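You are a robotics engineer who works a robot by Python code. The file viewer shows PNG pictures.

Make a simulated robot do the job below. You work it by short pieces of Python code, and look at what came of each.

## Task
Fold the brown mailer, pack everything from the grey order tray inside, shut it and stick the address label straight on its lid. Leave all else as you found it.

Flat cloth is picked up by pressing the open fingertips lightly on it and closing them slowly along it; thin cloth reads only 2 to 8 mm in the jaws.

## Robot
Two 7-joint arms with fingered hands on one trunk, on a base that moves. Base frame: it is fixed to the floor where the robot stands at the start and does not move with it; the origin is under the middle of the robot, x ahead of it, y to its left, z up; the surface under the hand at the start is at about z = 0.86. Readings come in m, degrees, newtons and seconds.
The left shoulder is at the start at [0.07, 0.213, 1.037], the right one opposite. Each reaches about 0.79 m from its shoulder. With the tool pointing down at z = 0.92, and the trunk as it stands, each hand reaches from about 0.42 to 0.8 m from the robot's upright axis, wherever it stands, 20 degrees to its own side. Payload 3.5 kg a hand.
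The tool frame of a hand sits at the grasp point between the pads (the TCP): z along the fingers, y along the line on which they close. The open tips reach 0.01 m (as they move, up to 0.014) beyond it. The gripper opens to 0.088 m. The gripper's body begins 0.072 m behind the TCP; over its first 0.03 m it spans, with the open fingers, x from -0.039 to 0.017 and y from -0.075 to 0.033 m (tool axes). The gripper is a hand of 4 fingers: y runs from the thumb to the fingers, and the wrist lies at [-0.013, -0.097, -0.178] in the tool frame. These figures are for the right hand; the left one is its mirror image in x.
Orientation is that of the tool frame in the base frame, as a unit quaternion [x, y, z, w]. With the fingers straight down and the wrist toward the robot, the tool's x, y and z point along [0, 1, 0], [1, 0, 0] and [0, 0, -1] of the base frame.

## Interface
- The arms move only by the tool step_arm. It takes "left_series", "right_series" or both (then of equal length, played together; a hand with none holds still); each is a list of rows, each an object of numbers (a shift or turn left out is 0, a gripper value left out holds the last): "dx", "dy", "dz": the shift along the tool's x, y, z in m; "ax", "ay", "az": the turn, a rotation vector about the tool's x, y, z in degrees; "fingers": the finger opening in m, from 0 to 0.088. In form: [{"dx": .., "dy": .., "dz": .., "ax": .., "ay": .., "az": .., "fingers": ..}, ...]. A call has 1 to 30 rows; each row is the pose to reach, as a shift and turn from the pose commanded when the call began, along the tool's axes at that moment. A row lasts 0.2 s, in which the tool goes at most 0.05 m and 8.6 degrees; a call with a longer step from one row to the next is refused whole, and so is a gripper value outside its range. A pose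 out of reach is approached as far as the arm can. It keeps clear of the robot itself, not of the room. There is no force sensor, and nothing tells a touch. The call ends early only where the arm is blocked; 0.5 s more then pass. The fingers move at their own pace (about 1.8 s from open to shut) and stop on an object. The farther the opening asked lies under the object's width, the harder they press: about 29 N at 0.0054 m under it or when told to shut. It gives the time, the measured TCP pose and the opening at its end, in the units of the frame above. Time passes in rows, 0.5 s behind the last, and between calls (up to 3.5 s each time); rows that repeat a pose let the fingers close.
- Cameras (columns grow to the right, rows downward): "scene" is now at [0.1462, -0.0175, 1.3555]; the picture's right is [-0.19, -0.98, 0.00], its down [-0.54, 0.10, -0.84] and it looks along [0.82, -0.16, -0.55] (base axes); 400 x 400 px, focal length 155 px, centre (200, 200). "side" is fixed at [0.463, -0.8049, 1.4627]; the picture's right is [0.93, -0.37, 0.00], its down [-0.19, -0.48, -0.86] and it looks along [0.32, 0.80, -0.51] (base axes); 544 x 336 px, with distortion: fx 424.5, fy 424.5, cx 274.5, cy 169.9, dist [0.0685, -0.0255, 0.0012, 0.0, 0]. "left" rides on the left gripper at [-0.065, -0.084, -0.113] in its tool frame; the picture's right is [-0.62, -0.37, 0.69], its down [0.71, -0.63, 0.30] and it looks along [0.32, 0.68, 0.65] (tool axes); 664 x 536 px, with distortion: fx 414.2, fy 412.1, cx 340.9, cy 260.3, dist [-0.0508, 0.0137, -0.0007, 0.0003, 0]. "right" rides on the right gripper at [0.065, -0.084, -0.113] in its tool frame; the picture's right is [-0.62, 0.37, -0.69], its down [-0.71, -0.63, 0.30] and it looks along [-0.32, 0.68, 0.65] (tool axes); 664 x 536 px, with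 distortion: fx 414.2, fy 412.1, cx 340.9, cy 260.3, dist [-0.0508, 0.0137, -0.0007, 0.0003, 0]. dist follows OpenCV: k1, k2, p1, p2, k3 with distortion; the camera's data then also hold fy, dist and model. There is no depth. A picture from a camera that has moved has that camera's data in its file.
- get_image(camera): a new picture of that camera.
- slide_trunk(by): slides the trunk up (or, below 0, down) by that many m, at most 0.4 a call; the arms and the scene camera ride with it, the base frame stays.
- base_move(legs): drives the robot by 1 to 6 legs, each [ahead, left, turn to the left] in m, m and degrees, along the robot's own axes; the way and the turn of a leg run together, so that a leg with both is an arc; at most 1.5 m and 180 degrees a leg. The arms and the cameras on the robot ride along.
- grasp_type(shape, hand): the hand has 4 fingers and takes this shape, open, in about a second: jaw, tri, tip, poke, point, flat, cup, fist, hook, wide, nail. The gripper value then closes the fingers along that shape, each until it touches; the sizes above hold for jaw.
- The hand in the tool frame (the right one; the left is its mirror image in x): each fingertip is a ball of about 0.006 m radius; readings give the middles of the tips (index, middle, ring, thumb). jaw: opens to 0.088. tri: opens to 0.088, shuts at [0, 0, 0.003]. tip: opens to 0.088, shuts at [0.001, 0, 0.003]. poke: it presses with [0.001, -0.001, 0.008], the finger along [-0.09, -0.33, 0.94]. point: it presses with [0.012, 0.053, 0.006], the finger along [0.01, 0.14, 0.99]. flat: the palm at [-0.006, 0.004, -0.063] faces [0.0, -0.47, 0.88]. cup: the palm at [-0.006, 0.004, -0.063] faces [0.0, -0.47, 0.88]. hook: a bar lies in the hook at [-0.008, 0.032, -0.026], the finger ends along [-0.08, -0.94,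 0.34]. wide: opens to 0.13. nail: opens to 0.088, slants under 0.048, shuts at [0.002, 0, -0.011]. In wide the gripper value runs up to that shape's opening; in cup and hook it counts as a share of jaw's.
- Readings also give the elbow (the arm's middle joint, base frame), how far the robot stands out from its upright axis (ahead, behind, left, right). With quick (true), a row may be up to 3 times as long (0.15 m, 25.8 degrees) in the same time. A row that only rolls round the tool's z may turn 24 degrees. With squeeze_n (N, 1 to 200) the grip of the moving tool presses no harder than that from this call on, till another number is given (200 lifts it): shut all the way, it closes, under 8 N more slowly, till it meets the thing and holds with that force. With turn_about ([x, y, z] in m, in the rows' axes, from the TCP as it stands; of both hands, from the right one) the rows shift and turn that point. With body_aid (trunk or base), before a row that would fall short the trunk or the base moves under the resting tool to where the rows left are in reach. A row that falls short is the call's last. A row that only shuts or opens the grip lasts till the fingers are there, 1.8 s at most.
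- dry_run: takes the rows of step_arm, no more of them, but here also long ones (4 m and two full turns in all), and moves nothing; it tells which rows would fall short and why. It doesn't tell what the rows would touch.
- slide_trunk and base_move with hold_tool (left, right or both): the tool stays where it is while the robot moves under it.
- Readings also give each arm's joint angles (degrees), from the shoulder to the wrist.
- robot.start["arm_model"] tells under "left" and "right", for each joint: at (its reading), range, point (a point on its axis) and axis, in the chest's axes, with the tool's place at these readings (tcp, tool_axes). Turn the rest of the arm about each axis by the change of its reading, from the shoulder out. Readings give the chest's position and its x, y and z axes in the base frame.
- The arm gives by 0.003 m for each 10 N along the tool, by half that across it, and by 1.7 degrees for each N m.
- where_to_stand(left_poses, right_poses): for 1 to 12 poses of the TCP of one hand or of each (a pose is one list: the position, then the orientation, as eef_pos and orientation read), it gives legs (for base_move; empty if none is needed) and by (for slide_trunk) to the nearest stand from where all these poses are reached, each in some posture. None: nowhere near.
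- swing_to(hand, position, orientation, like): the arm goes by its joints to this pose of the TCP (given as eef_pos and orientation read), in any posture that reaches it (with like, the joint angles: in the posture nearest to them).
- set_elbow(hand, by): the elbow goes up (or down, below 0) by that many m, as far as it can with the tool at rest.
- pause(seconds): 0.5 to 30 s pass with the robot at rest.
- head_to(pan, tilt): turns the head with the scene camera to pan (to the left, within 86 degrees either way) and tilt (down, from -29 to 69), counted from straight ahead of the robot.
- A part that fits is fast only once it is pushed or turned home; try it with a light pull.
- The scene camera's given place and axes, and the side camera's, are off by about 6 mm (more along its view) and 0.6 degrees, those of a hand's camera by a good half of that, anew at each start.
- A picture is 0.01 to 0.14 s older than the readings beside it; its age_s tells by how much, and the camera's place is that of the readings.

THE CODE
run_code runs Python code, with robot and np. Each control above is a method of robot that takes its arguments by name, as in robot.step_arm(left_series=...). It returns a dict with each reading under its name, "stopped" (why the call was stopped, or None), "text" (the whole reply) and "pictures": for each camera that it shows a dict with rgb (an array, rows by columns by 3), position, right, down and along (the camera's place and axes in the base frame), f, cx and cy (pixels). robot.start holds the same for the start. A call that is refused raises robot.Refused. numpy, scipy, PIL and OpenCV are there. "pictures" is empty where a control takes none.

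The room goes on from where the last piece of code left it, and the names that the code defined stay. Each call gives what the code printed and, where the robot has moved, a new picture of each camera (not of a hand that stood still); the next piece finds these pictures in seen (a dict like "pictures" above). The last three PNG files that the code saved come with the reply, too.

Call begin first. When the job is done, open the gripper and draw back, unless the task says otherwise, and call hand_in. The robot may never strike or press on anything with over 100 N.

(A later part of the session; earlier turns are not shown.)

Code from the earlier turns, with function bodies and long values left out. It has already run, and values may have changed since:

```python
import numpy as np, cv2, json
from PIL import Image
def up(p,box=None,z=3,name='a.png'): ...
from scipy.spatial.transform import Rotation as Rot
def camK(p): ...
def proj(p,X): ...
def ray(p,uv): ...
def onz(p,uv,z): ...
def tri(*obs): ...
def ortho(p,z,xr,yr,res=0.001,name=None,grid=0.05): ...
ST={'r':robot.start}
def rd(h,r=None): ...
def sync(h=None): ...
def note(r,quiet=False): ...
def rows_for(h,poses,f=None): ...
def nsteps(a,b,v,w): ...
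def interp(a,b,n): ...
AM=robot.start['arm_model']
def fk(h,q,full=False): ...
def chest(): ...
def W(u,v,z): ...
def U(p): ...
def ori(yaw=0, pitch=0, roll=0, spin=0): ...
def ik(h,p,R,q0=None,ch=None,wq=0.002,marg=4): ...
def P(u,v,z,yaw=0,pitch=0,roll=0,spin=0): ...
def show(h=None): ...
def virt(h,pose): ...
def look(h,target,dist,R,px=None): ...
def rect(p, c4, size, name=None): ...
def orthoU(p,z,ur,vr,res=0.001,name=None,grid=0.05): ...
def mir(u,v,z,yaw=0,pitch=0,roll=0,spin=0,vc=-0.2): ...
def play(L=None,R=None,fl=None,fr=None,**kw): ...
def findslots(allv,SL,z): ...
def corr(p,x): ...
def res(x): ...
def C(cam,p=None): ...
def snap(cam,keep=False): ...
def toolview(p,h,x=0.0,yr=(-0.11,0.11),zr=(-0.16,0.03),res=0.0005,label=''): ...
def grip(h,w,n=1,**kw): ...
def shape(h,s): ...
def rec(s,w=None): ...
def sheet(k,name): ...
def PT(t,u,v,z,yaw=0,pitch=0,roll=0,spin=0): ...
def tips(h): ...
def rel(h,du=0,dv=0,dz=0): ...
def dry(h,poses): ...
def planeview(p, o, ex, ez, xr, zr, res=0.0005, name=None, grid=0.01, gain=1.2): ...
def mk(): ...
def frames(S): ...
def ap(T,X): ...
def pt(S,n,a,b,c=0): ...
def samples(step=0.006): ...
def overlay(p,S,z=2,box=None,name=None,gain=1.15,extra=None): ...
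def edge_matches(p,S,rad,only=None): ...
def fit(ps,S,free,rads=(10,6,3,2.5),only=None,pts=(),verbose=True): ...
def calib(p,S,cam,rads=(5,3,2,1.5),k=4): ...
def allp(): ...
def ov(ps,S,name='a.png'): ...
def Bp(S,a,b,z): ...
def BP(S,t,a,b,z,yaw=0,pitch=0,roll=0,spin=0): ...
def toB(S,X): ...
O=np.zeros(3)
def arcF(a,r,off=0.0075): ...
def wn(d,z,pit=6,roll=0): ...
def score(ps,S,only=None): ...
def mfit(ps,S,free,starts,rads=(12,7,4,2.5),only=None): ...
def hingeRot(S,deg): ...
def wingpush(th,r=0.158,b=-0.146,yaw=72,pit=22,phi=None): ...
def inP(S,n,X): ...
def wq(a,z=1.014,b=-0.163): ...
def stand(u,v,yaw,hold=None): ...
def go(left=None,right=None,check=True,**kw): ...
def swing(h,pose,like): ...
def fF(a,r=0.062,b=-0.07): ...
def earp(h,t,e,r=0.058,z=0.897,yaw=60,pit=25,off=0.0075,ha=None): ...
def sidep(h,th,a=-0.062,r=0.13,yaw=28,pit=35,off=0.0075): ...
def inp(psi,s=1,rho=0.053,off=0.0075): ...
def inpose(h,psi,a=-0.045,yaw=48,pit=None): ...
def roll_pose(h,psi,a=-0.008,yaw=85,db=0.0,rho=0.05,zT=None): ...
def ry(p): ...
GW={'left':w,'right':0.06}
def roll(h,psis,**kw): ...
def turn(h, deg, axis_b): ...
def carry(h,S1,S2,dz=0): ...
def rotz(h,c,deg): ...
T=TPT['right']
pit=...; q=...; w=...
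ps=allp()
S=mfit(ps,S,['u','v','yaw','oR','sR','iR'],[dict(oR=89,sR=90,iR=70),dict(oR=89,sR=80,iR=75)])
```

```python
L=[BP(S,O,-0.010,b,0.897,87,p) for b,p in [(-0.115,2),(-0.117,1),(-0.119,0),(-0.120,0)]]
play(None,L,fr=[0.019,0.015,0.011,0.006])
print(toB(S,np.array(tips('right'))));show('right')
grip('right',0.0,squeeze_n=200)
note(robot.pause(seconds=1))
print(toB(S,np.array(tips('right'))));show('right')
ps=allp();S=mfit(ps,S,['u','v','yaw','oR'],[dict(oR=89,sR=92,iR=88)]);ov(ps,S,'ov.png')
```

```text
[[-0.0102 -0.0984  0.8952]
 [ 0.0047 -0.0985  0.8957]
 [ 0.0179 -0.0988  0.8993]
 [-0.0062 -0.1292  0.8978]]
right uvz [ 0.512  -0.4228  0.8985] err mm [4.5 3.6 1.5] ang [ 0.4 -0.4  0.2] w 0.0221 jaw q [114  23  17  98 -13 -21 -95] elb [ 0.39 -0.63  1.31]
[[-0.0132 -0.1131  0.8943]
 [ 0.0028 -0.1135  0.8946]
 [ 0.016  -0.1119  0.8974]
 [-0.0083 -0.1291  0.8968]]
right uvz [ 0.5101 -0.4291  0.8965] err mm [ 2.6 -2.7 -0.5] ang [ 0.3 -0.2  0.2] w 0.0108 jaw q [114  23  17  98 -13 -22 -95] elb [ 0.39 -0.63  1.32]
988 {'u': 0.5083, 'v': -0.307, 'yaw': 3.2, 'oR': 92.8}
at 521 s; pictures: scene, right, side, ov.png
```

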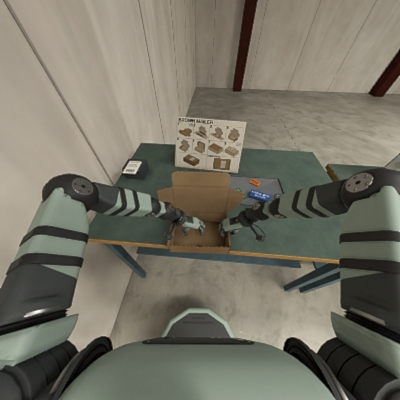

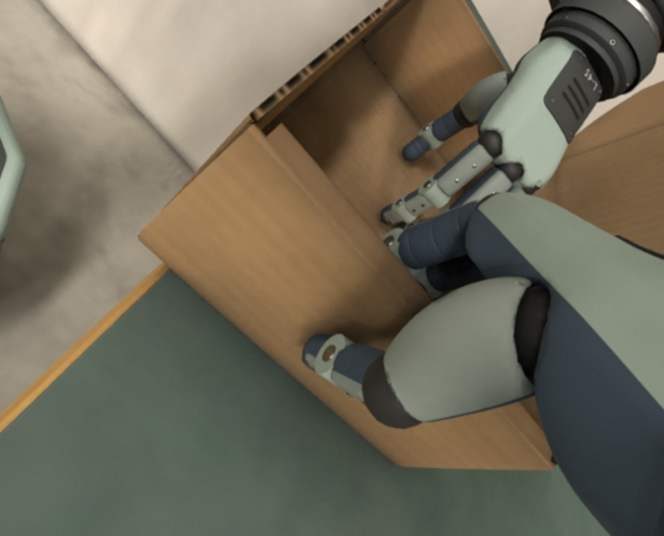

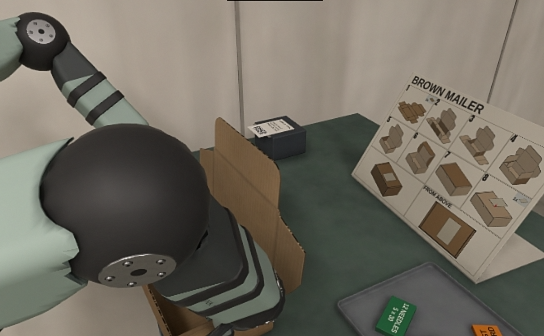

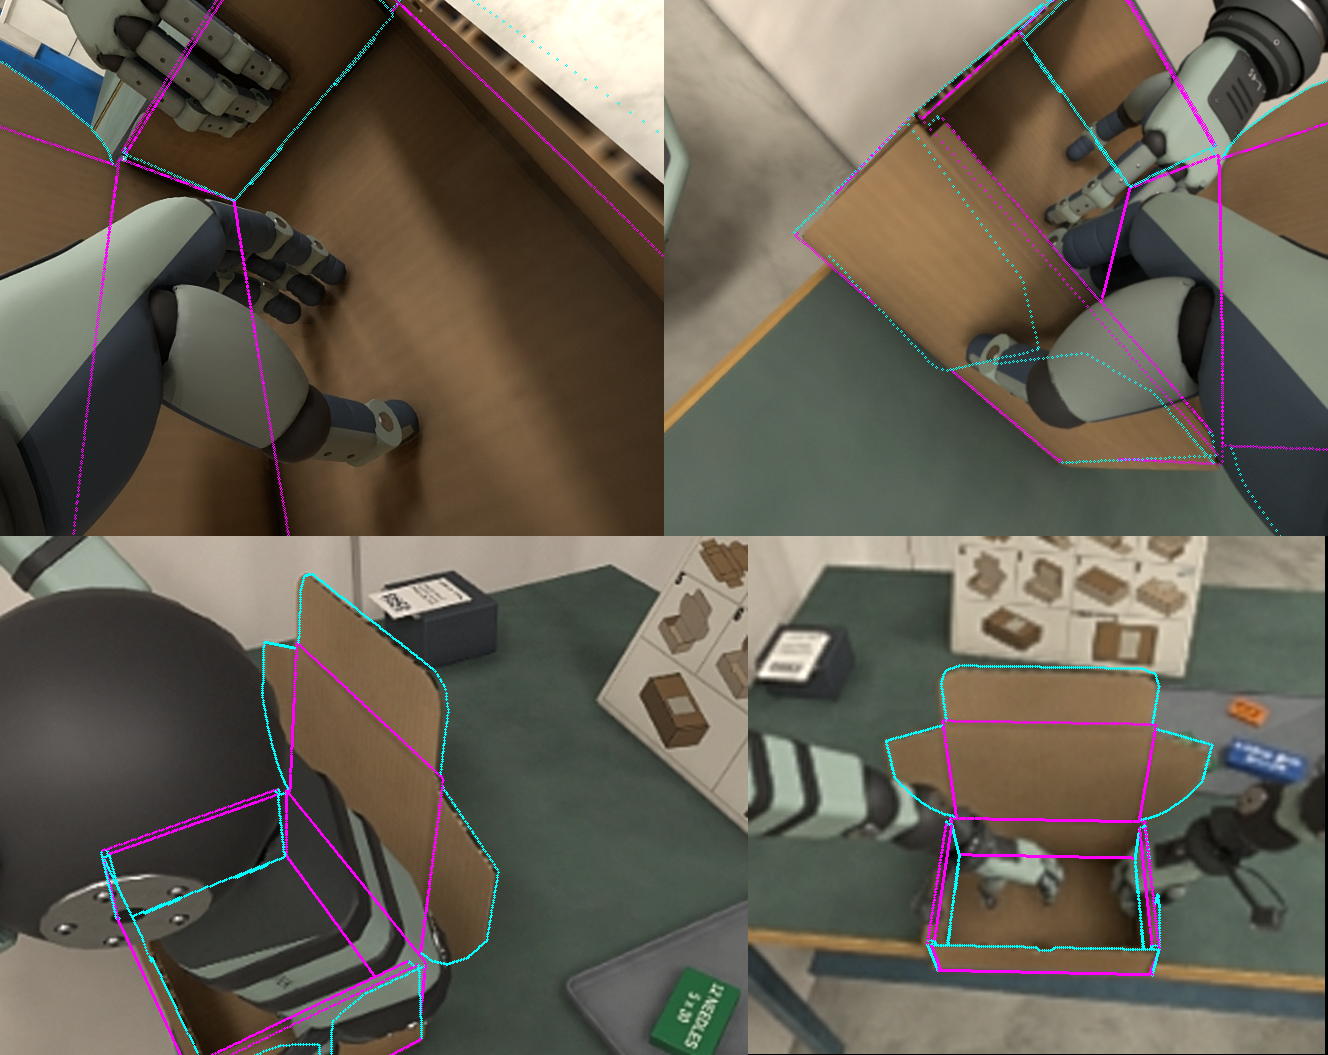

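```python
grip('right',0.045,squeeze_n=15)
go(right=rel('right',dz=0.07),v=0.015)
go(right=BP(S,O,-0.01,-0.16,1.03,80,10))
ps=allp();S=fit(ps,dict(S,oR=90,sR=92,iR=88),['u','v','yaw','B','lid','oR'],(6,4,2.5));ov(ps,S,'ov.png')
Image.fromarray(ps[0]['rgb']).crop((100,0,500,300)).resize((1200,900),Image.LANCZOS).point(lambda x:min(255,int(x*1.8))).save('z.png')
```

```text
{'u': 0.5123, 'v': -0.3054, 'yaw': 2.6, 'B': 86.5, 'lid': -1.9, 'oR': 91.1} n 1311 med 0.69
at 525 s; pictures: scene, right, side, ov.png, z.png
```

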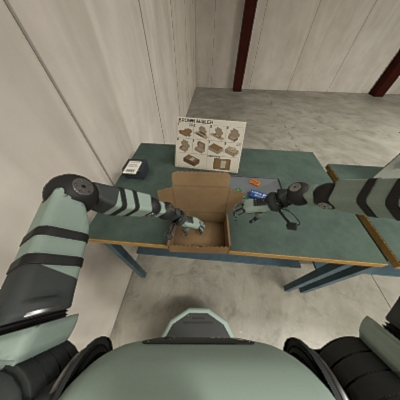

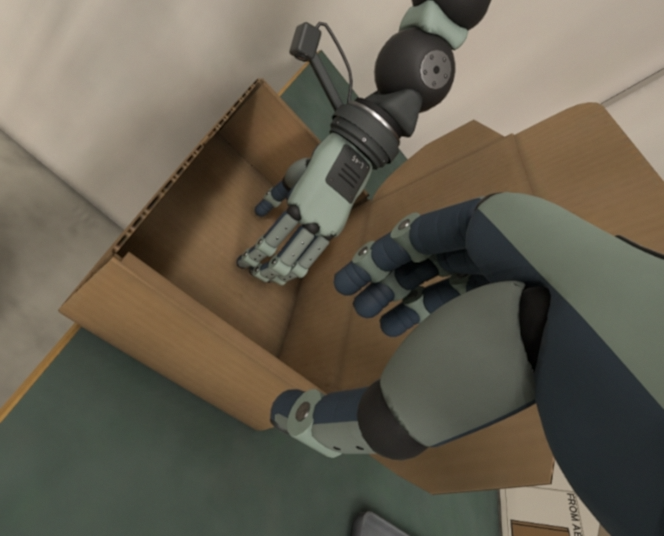

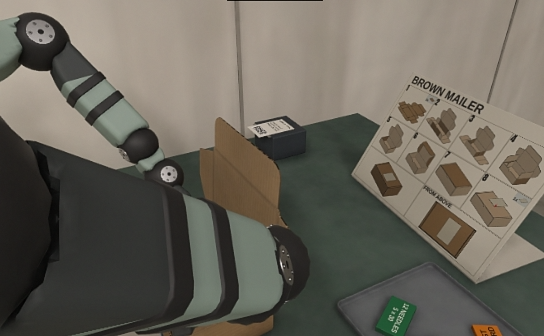

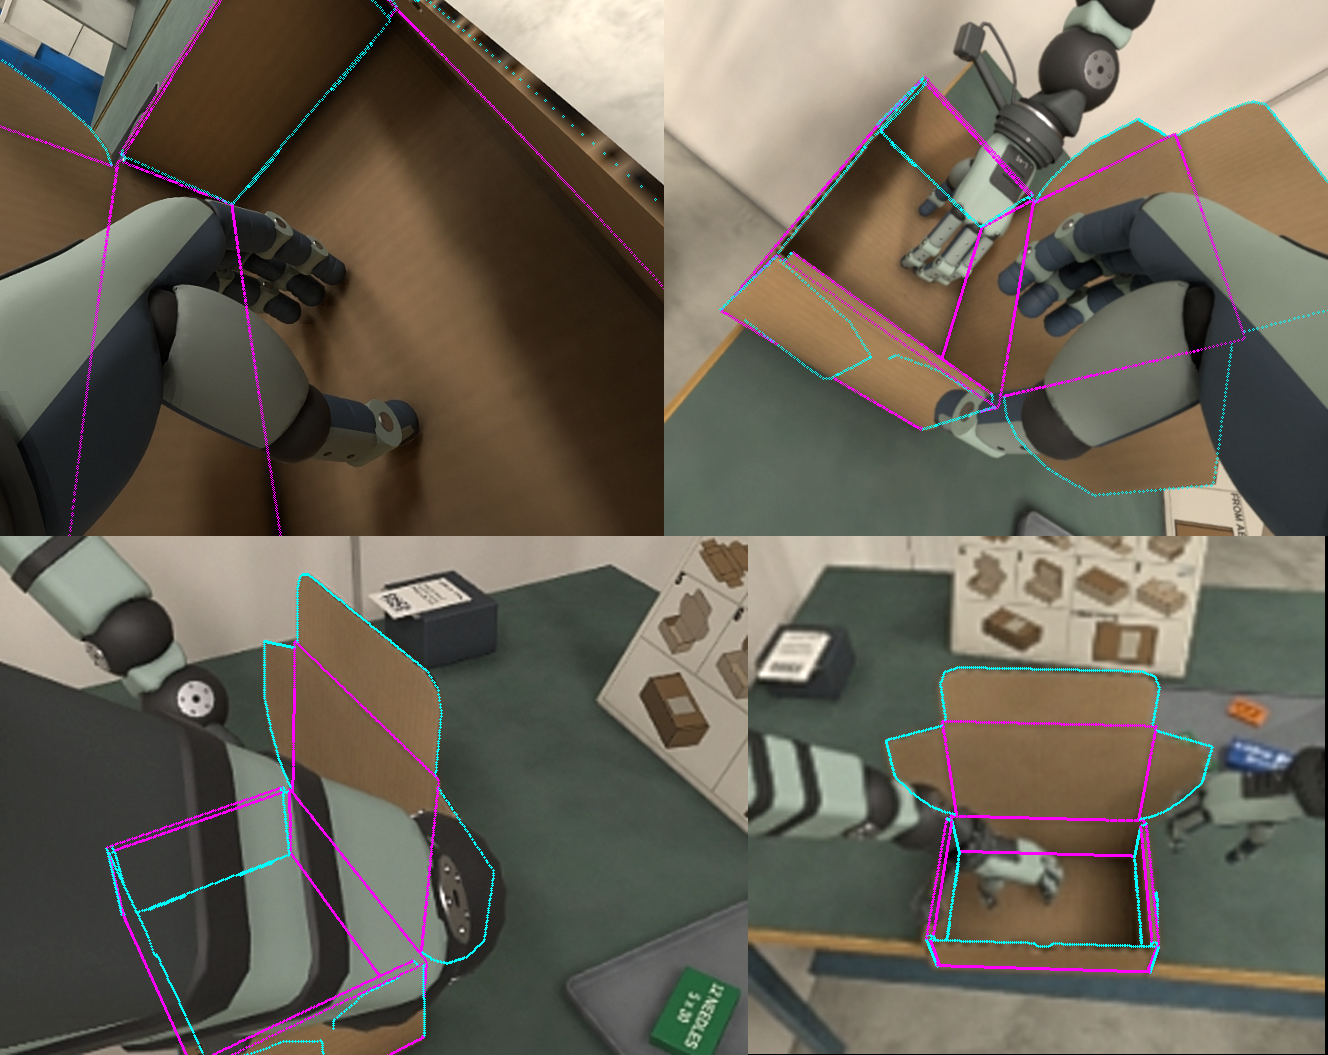

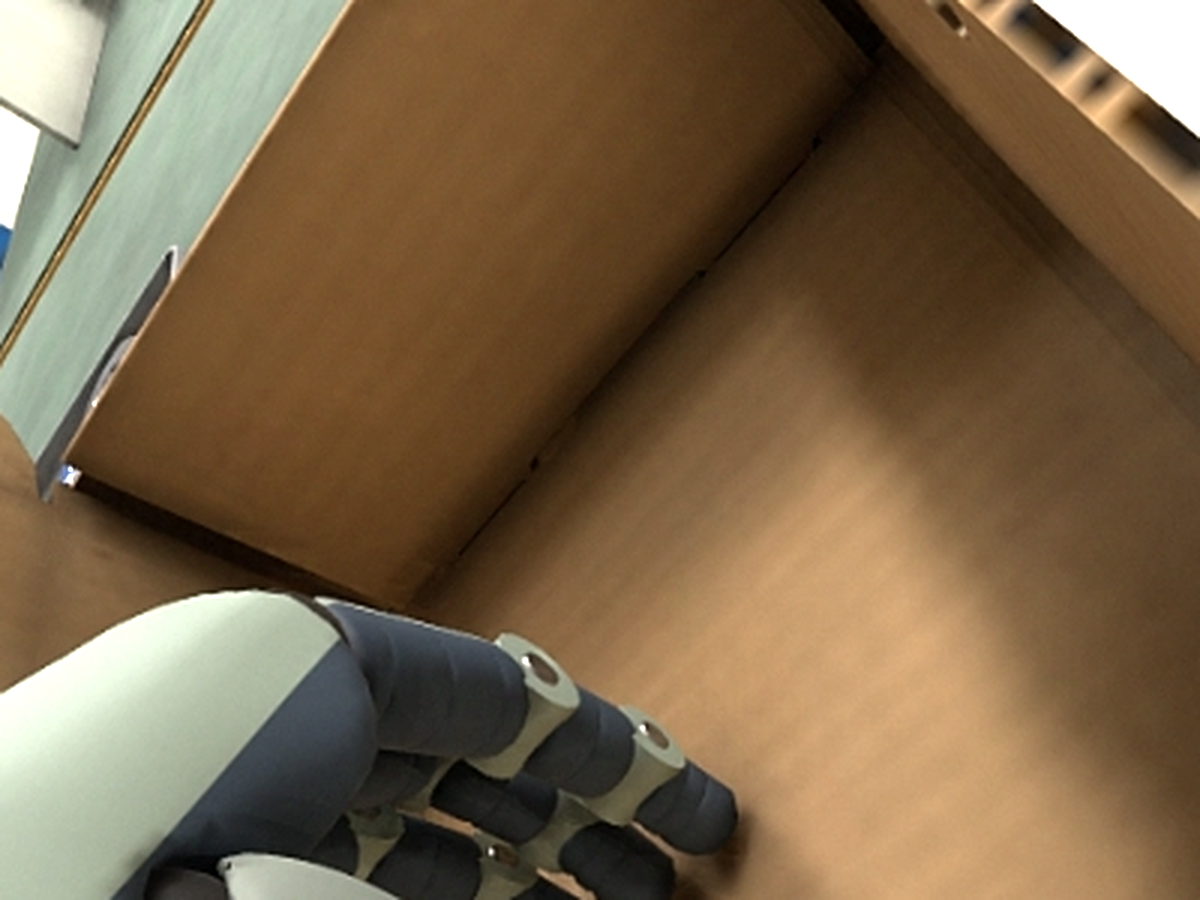

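```python
go(right=[BP(S,O,-0.01,-0.26,1.08,60,10),P(0.70,-0.70,1.04,20,0)])
show('right')
pA=snap('right');orthoU(pA,0.875,(0.68,1.0),(-0.82,-0.40),0.0004,'o.png')
```

```text
right uvz [ 0.7014 -0.701   1.0391] err mm [ 1.4 -1.  -0.9] ang [ 0.4 -0.3  0.3] w 0.0454 jaw q [124  38  12  63   3 -31 -52] elb [ 0.34 -0.7   1.34]
at 528 s; pictures: scene, right, side, o.png
```

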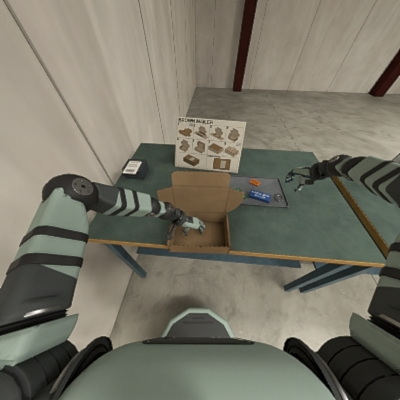

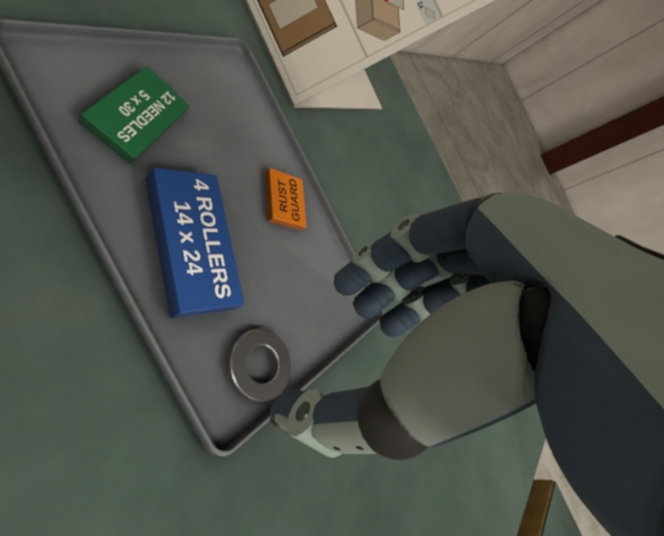

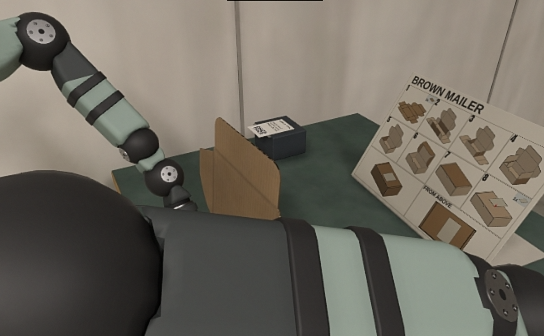

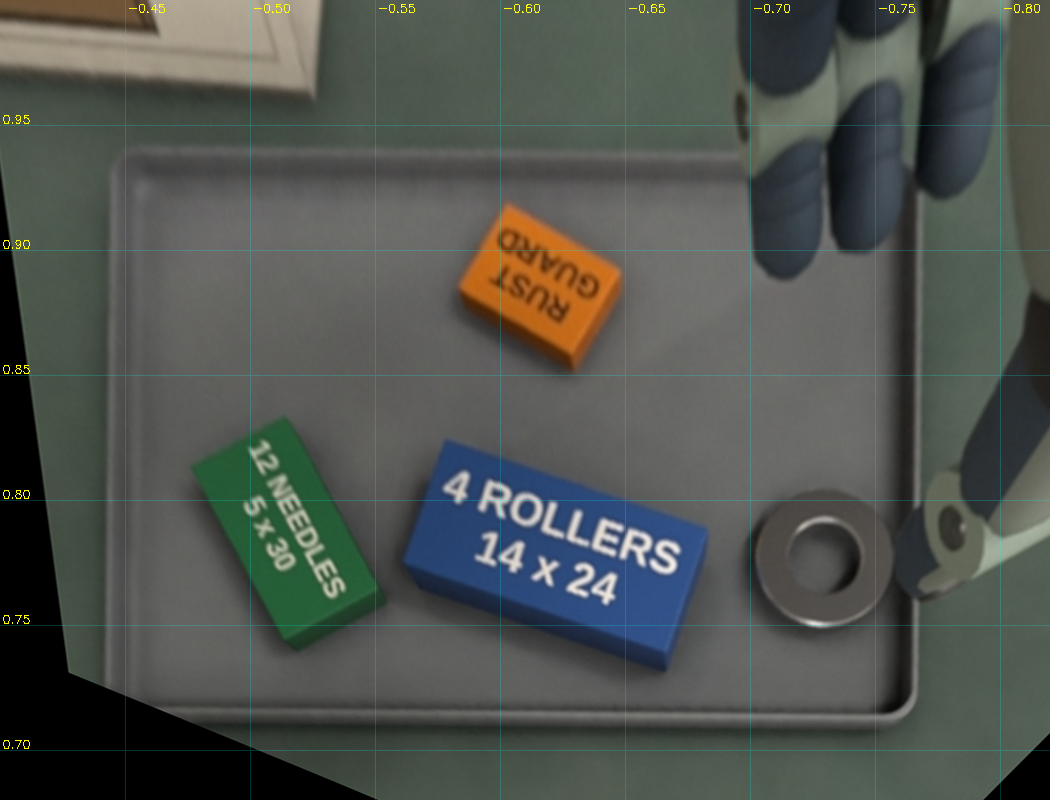

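```python
qq=P(0.72,-0.83,1.03,35,-10)
dry('right',[qq])
vq=virt('right',qq)
print([proj(vq,W(u,v,0.87)).round() for u,v in [(0.94,-0.44),(0.94,-0.77),(0.71,-0.77),(0.71,-0.44)]])
go(right=qq)
pB=snap('right');orthoU(pB,0.875,(0.68,1.0),(-0.82,-0.40),0.0004,'o.png')
up(pA,(60,40,340,420),3,'a.png');up(pB,None,2,'b.png')
```

```text
right hand would fall short: row 1 (row 1: the arm is stretched; short by 0.063 m and 9.0 degrees; no clear posture reaches the last pose from here; it does with the base 0.2 m ahead and 0.0 to the left; with body_aid the robot looks for a place from which the rows are in reach)
right fingertips at the last pose, as now bent (base frame): [[0.83, -0.721, 1.023], [0.839, -0.732, 1.023], [0.849, -0.741, 1.025], [0.791, -0.763, 1.032]]
[array([314., -64.]), array([387., 229.]), array([149., 261.]), array([-10000., -10000.])]
right hand would fall short: row 1 (row 1: the arm is stretched; short by 0.063 m and 9.0 degrees; no clear posture reaches the last pose from here; it does with the base 0.2 m ahead and 0.0 to the left; with body_aid the robot looks for a place from which the rows are in reach)
right fingertips at the last pose, as now bent (base frame): [[0.83, -0.721, 1.023], [0.839, -0.732, 1.023], [0.849, -0.741, 1.025], [0.791, -0.763, 1.032]]
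Traceback (most recent call last):
  File "code103", line 5, in <module>
    go(right=qq)
    ~~^^^^^^^^^^
  File "code56", line 19, in go
    if 'every row is in reach' not in t: print(t);raise RuntimeError('dry run says no')
                                                  ^^^^^^^^^^^^^^^^^^^^^^^^^^^^^^^^^^^^^
RuntimeError: dry run says no
at 528 s; pictures: scene, side
```

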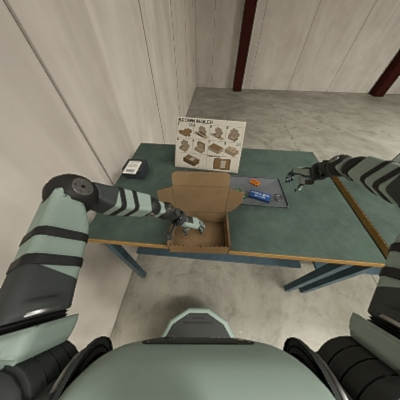

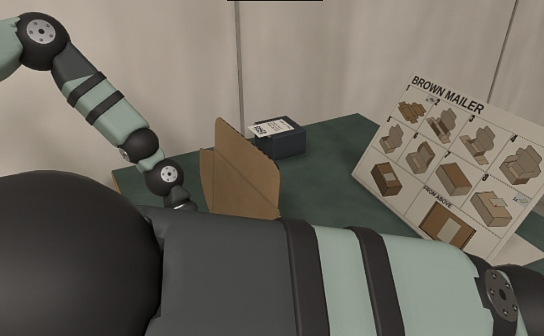

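```python
print(ST['r']['stands out'],ST['r']['robot x, y, heading'],chest()[0])
go(left=[rel('left',dz=0.03),rel('left',du=-0.02,dz=0.12)],v=0.02)
grip('left',0.0);grip('right',0.0)
yl,yr=-60,60
Lw=[P(0.47,-0.22,1.0,-70),P(0.385,-0.205,0.99,yl),P(0.385,-0.205,0.895,yl)]
Rw=[P(0.55,-0.60,1.03,45),P(0.40,-0.42,1.0,yr),P(0.385,-0.405,0.895,yr)]
dry('left',Lw+[P(0.48,-0.205,0.895,yl)]);dry('right',Rw+[P(0.48,-0.405,0.895,yr)])
```

```text
[0.696, 0.265, 0.341, 0.509] [0.0806, -0.3311, 10.9] [ 0.0775 -0.3296  1.2328]
every row is in reach
left fingertips at the last pose, as now bent (base frame): [[0.499, -0.154, 0.893], [0.508, -0.147, 0.894], [0.52, -0.139, 0.896], [0.5, -0.148, 0.895]]
every row is in reach
right fingertips at the last pose, as now bent (base frame): [[0.523, -0.343, 0.892], [0.533, -0.352, 0.893], [0.547, -0.356, 0.896], [0.526, -0.35, 0.895]]
at 536 s; pictures: scene, right, left, side
```

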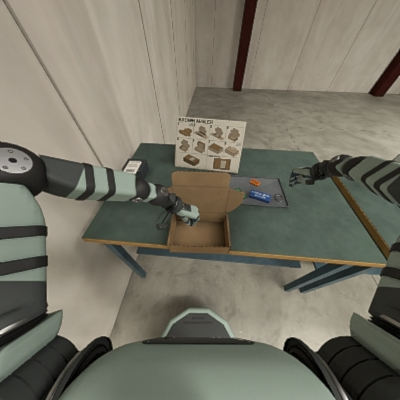

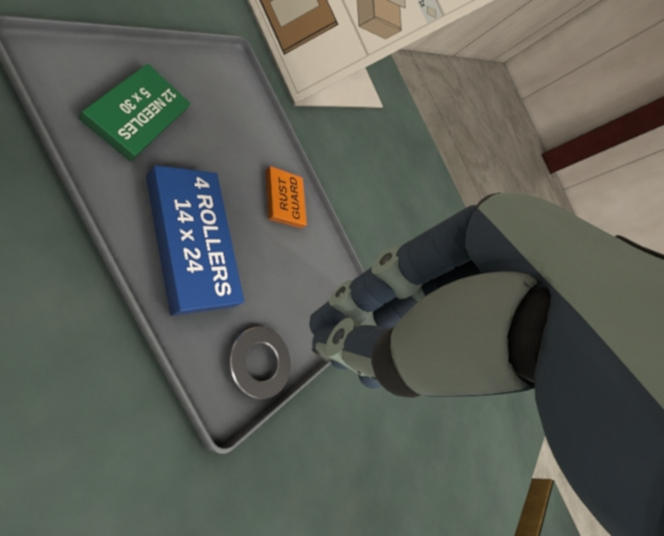

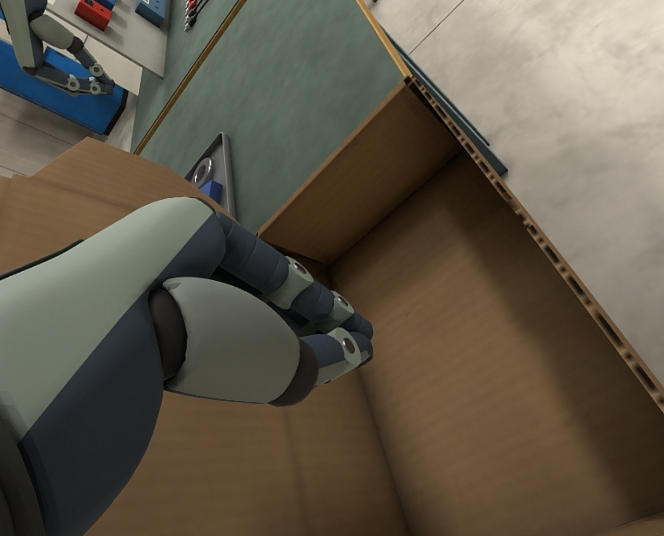

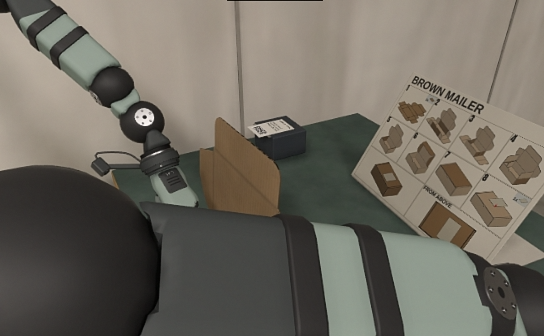

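```python
yl,yr,pp=-48,48,22
Lw=[P(0.47,-0.22,1.0,-70,5),P(0.405,-0.215,0.99,yl,pp),P(0.402,-0.215,0.882,yl,pp)]
Rw=[P(0.55,-0.60,1.03,45,10),P(0.41,-0.42,1.0,yr,pp),P(0.402,-0.395,0.882,yr,pp)]
dry('left',Lw+[P(0.48,-0.215,0.882,yl,pp)]);dry('right',Rw+[P(0.48,-0.395,0.882,yr,pp)])
go(left=Lw,right=Rw)
show('left');show('right')
print(np.array(tips('left')),np.array(tips('right')))
```

```text
every row is in reach
left fingertips at the last pose, as now bent (base frame): [[0.502, -0.165, 0.881], [0.508, -0.156, 0.882], [0.518, -0.145, 0.884], [0.501, -0.158, 0.881]]
right hand would fall short: row 2 (row 2: joint 4 at its end (1 is at the shoulder); short by 0.033 m and 2.0 degrees; another posture of the arm reaches the last pose; with body_aid the robot looks for a place from which the rows are in reach)
right fingertips at the last pose, as now bent (base frame): [[0.523, -0.331, 0.881], [0.532, -0.343, 0.88], [0.543, -0.351, 0.883], [0.524, -0.338, 0.882]]
right hand would fall short: row 2 (row 2: joint 4 at its end (1 is at the shoulder); short by 0.033 m and 2.0 degrees; another posture of the arm reaches the last pose; with body_aid the robot looks for a place from which the rows are in reach)
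left fingertips at the last pose, as now bent (base frame): [[0.424, -0.173, 0.881], [0.431, -0.164, 0.882], [0.44, -0.154, 0.884], [0.423, -0.166, 0.881]]
right fingertips at the last pose, as now bent (base frame): [[0.445, -0.341, 0.881], [0.455, -0.352, 0.88], [0.466, -0.36, 0.883], [0.447, -0.347, 0.882]]
Traceback (most recent call last):
  File "code105", line 5, in <module>
    go(left=Lw,right=Rw)
    ~~^^^^^^^^^^^^^^^^^^
  File "code56", line 19, in go
    if 'every row is in reach' not in t: print(t);raise RuntimeError('dry run says no')
                                                  ^^^^^^^^^^^^^^^^^^^^^^^^^^^^^^^^^^^^^
RuntimeError: dry run says no
at 537 s; pictures: scene, side
```

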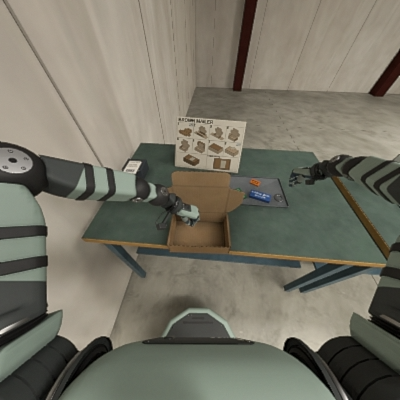

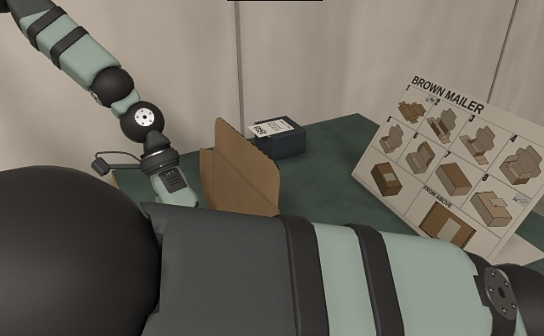

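```python
Lw=[P(0.46,-0.22,0.985,-70,5),P(0.402,-0.215,0.965,-60,12),P(0.402,-0.215,0.882,yl,pp)]
Rw=[P(0.52,-0.60,0.98,50,10),P(0.405,-0.50,0.91,55,15),P(0.402,-0.395,0.882,yr,pp)]
go(left=Lw,right=Rw)
show('left');show('right')
print(np.array(tips('left')),np.array(tips('right')))
go(left=P(0.48,-0.215,0.882,yl,pp),right=P(0.478,-0.395,0.882,yr,pp),v=0.008)
show('left');show('right')
ps=allp();S=mfit(ps,S,['u','v','yaw'],[dict(u=.58,yaw=0),dict(u=.59,yaw=0),dict(u=.57,yaw=0)]);ov(ps,S,'ov.png')
```

```text
left uvz [ 0.4038 -0.216   0.8822] err mm [ 1.8 -1.   0.2] ang [ 0.  -0.  -0.4] w 0.0003 jaw q [  92   49   25  128  -35   22 -116] elb [0.28 0.11 1.21]
right uvz [ 0.4033 -0.3932  0.8826] err mm [1.3 1.8 0.6] ang [ 0.1 -0.1  0. ] w 0.0001 jaw q [  84   47   26  132  -46   33 -123] elb [ 0.34 -0.73  1.18]
[[ 0.4054 -0.2205  0.8812]
 [ 0.4124 -0.2119  0.8813]
 [ 0.4232 -0.2028  0.8839]
 [ 0.4053 -0.2134  0.8808]] [[ 0.4001 -0.3854  0.8814]
 [ 0.4119 -0.3964  0.8799]
 [ 0.4213 -0.4068  0.8835]
 [ 0.4046 -0.3924  0.8828]]
left uvz [ 0.479  -0.2166  0.8821] err mm [-1.  -1.6  0.1] ang [ 0.  -0.  -0.4] w 0.0003 jaw q [  96   42   30  114  -27   16 -100] elb [0.31 0.09 1.23]
right uvz [ 0.4805 -0.3964  0.8832] err mm [ 2.5 -1.4  1.2] ang [ 0.2 -0.1  0.1] w 0.0001 jaw q [  94   43   27  120  -33   27 -102] elb [ 0.36 -0.72  1.22]
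1548 {'u': 0.592, 'v': -0.3051, 'yaw': -0.0}
1543 {'u': 0.5921, 'v': -0.3051, 'yaw': 0.0}
1553 {'u': 0.5918, 'v': -0.305, 'yaw': -0.1}
at 545 s; pictures: scene, right, left, side, ov.png
```

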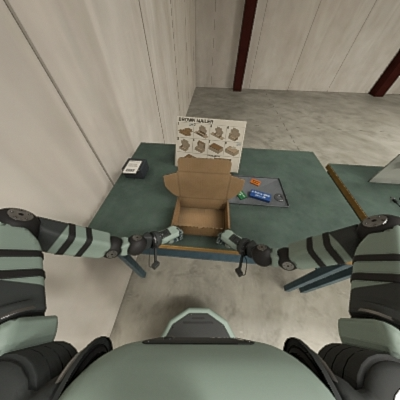

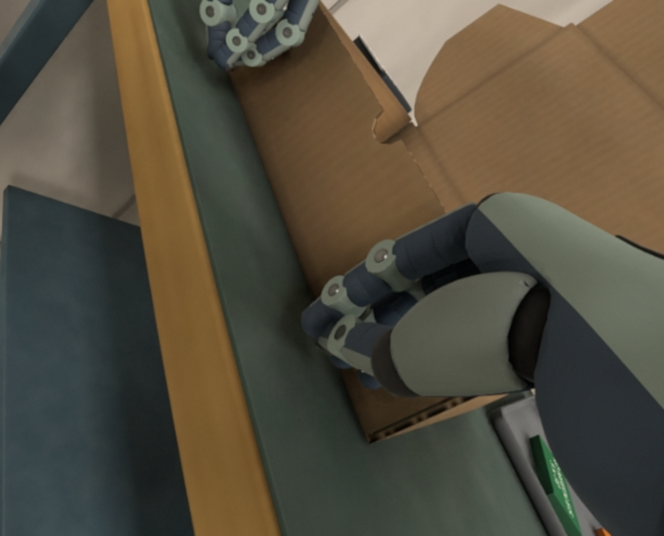

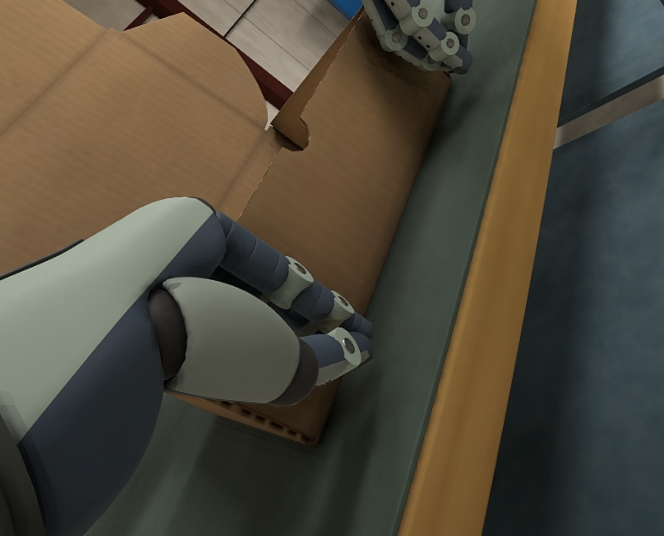

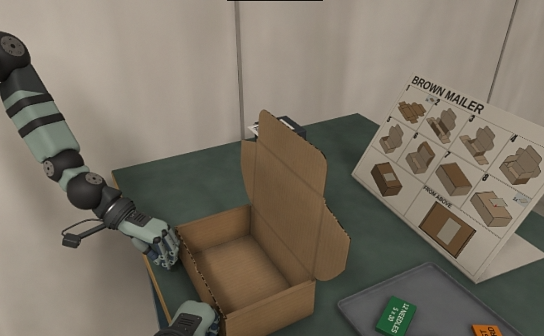

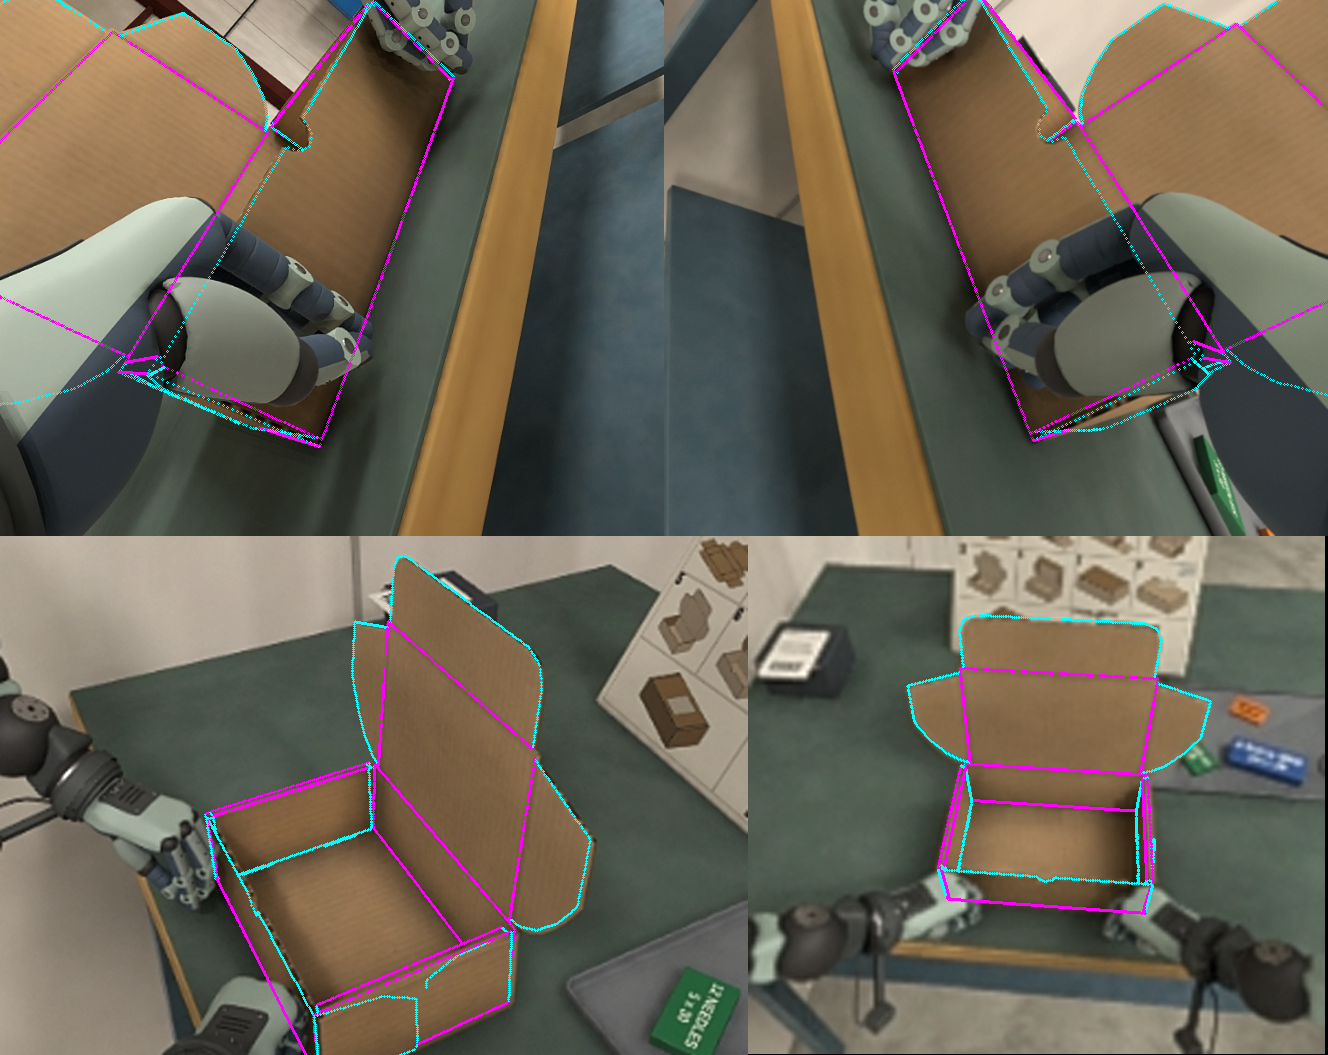

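```python
go(left=[rel('left',du=-0.02,dv=0.02),P(0.47,-0.10,0.93,-45,15),P(0.52,-0.03,1.0,-35,10)],right=[rel('right',du=-0.02,dv=-0.02),P(0.48,-0.54,0.93,45,15),P(0.58,-0.64,1.02,30,5)])
print(AM['right']['range'],ST['r']['stands out'])
sc=snap('scene')
for z in (0.1,0.2,0.3): print(z,U(onz(sc,(195,308),z)))
def vchest(u,v,yaw,z):
    c,C=chest();x,y,hd=ST['r']['robot x, y, heading']
    Q=Rot.from_euler('z',6.5+yaw-hd,degrees=True).as_matrix()
    d=c-np.array([x,y,c[2]]);return W(u,v,z)+Q@d,Q@C
ch=vchest(0.13,-0.47,15,1.17)
q0=[120,35,15,80,0,-20,-60]
for n,pp_ in [('blue',P(.783,-.622,.875,-18,0)),('orange',P(.888,-.617,.872,-30,8)),('ring',P(.778,-.729,.872,0,0)),('green',P(.787,-.515,.873,119,0)),('green',P(.787,-.515,.873,119,0,-10)),('drop',P(.60,-.30,.88,60,0)),('drop',P(.60,-.30,.88,90,0)),('drop',P(.60,-.30,.88,0,0)),('dropH',P(.60,-.30,1.0,60,0))]:
    q,e,a,el=ik('right',*pp_,q0=q0,ch=ch);print(n,q.round(),round(e,4),round(a,1),el.round(2))
```

```text
[[-66.0, 170.0], [-23.0, 147.0], [-147.0, 147.0], [2.0, 144.0], [-84.0, 84.0], [-115.0, 115.0], [-172.0, 172.0]] [0.564, 0.265, 0.538, 0.525]
0.1 [ 0.2979 -0.2852  0.1   ]
0.2 [ 0.2894 -0.288   0.2   ]
0.3 [ 0.2809 -0.2908  0.3   ]
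blue [116.  24.  24.  87.  39.  11.   4.] 0.0 0.0 [ 0.52 -0.7   1.27]
orange [95. 10. 27. 40. 46. -2.  2.] 0.0 0.0 [ 0.54 -0.62  1.17]
ring [123.  44.  12.  89.  16.   8. -32.] 0.0 0.0 [ 0.49 -0.8   1.26]
green [  83.   12.   35.   12.   -0.  -85. -115.] 0.0108 3.1 [ 0.54 -0.63  1.11]
green [  88.   18.   33.   26.  -13.  -74. -111.] 0.0002 0.1 [ 0.54 -0.66  1.14]
drop [116.   1.  37.  98.  12.   9. -39.] 0.0 0.0 [ 0.51 -0.58  1.28]
drop [114.   3.  32.  88.  -4. -14. -66.] 0.0 0.0 [ 0.52 -0.58  1.27]
drop [93.  0. 77. 87. 80. 32. 12.] 0.0096 5.1 [ 0.52 -0.55  1.18]
dropH [134.   4.  41. 102.  15.  -4. -32.] 0.0 0.0 [ 0.47 -0.6   1.36]
at 548 s; pictures: scene, right, left, side
```

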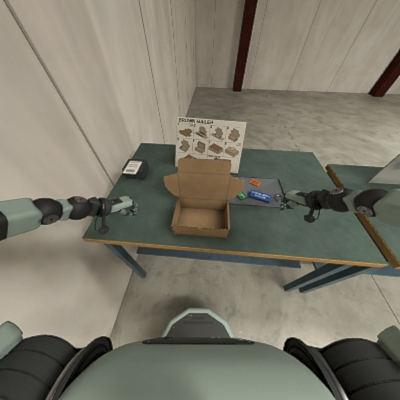

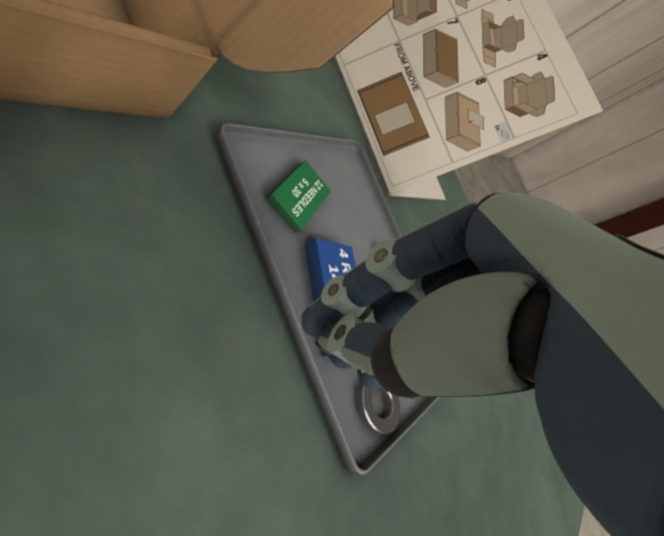

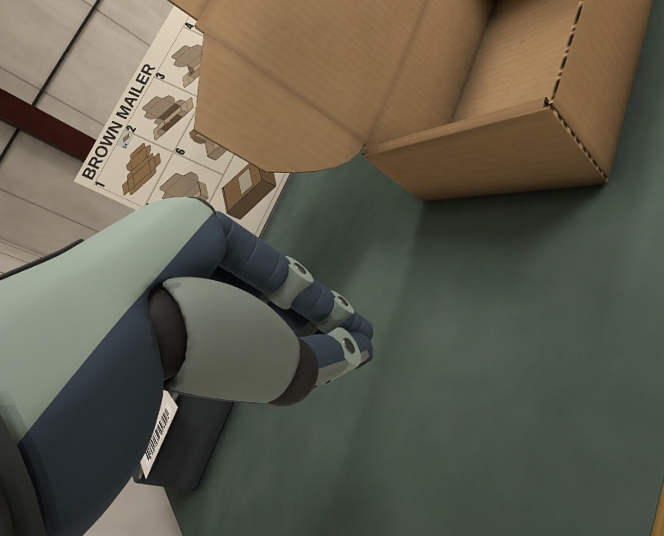

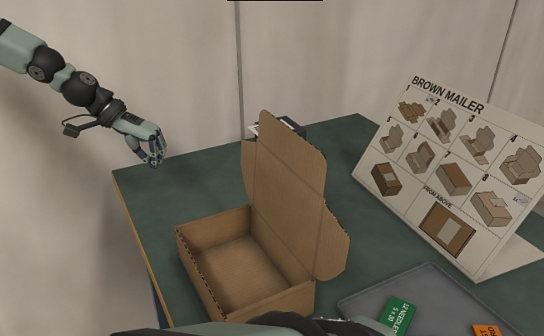

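```python
stand(0.15,-0.50,15,hold='both')
note(robot.slide_trunk(by=-0.055,hold_tool='both'));sync()
show('left');show('right');print(U(chest()[0]))
grip('right',0.08)
qq=P(0.74,-0.80,1.02,25,-8)
go(right=qq)
pB=snap('right');orthoU(pB,0.875,(0.68,1.0),(-0.82,-0.40),0.0004,'o.png')
up(pA,(60,40,340,420),3,'a.png')
```

```text
stand [ 0.1423 -0.4929] 12.100000000000001 [0.51, 0.265, 0.541, 0.523]
left uvz [ 0.5202 -0.0294  1.0007] err mm [0. 0. 0.] ang [0. 0. 0.] w 0.0003 jaw q [163  54 -18 102  -9 -35 -86] elb [ 0.19 -0.02  1.32]
right uvz [ 0.5834 -0.6392  1.0217] err mm [0. 0. 0.] ang [0. 0. 0.] w 0.0001 jaw q [124  77  75 144  67  12 -41] elb [ 0.39 -0.94  1.22]
[ 0.1444 -0.494   1.1762]
at 561 s; pictures: scene, right, side, o.png, a.png
```

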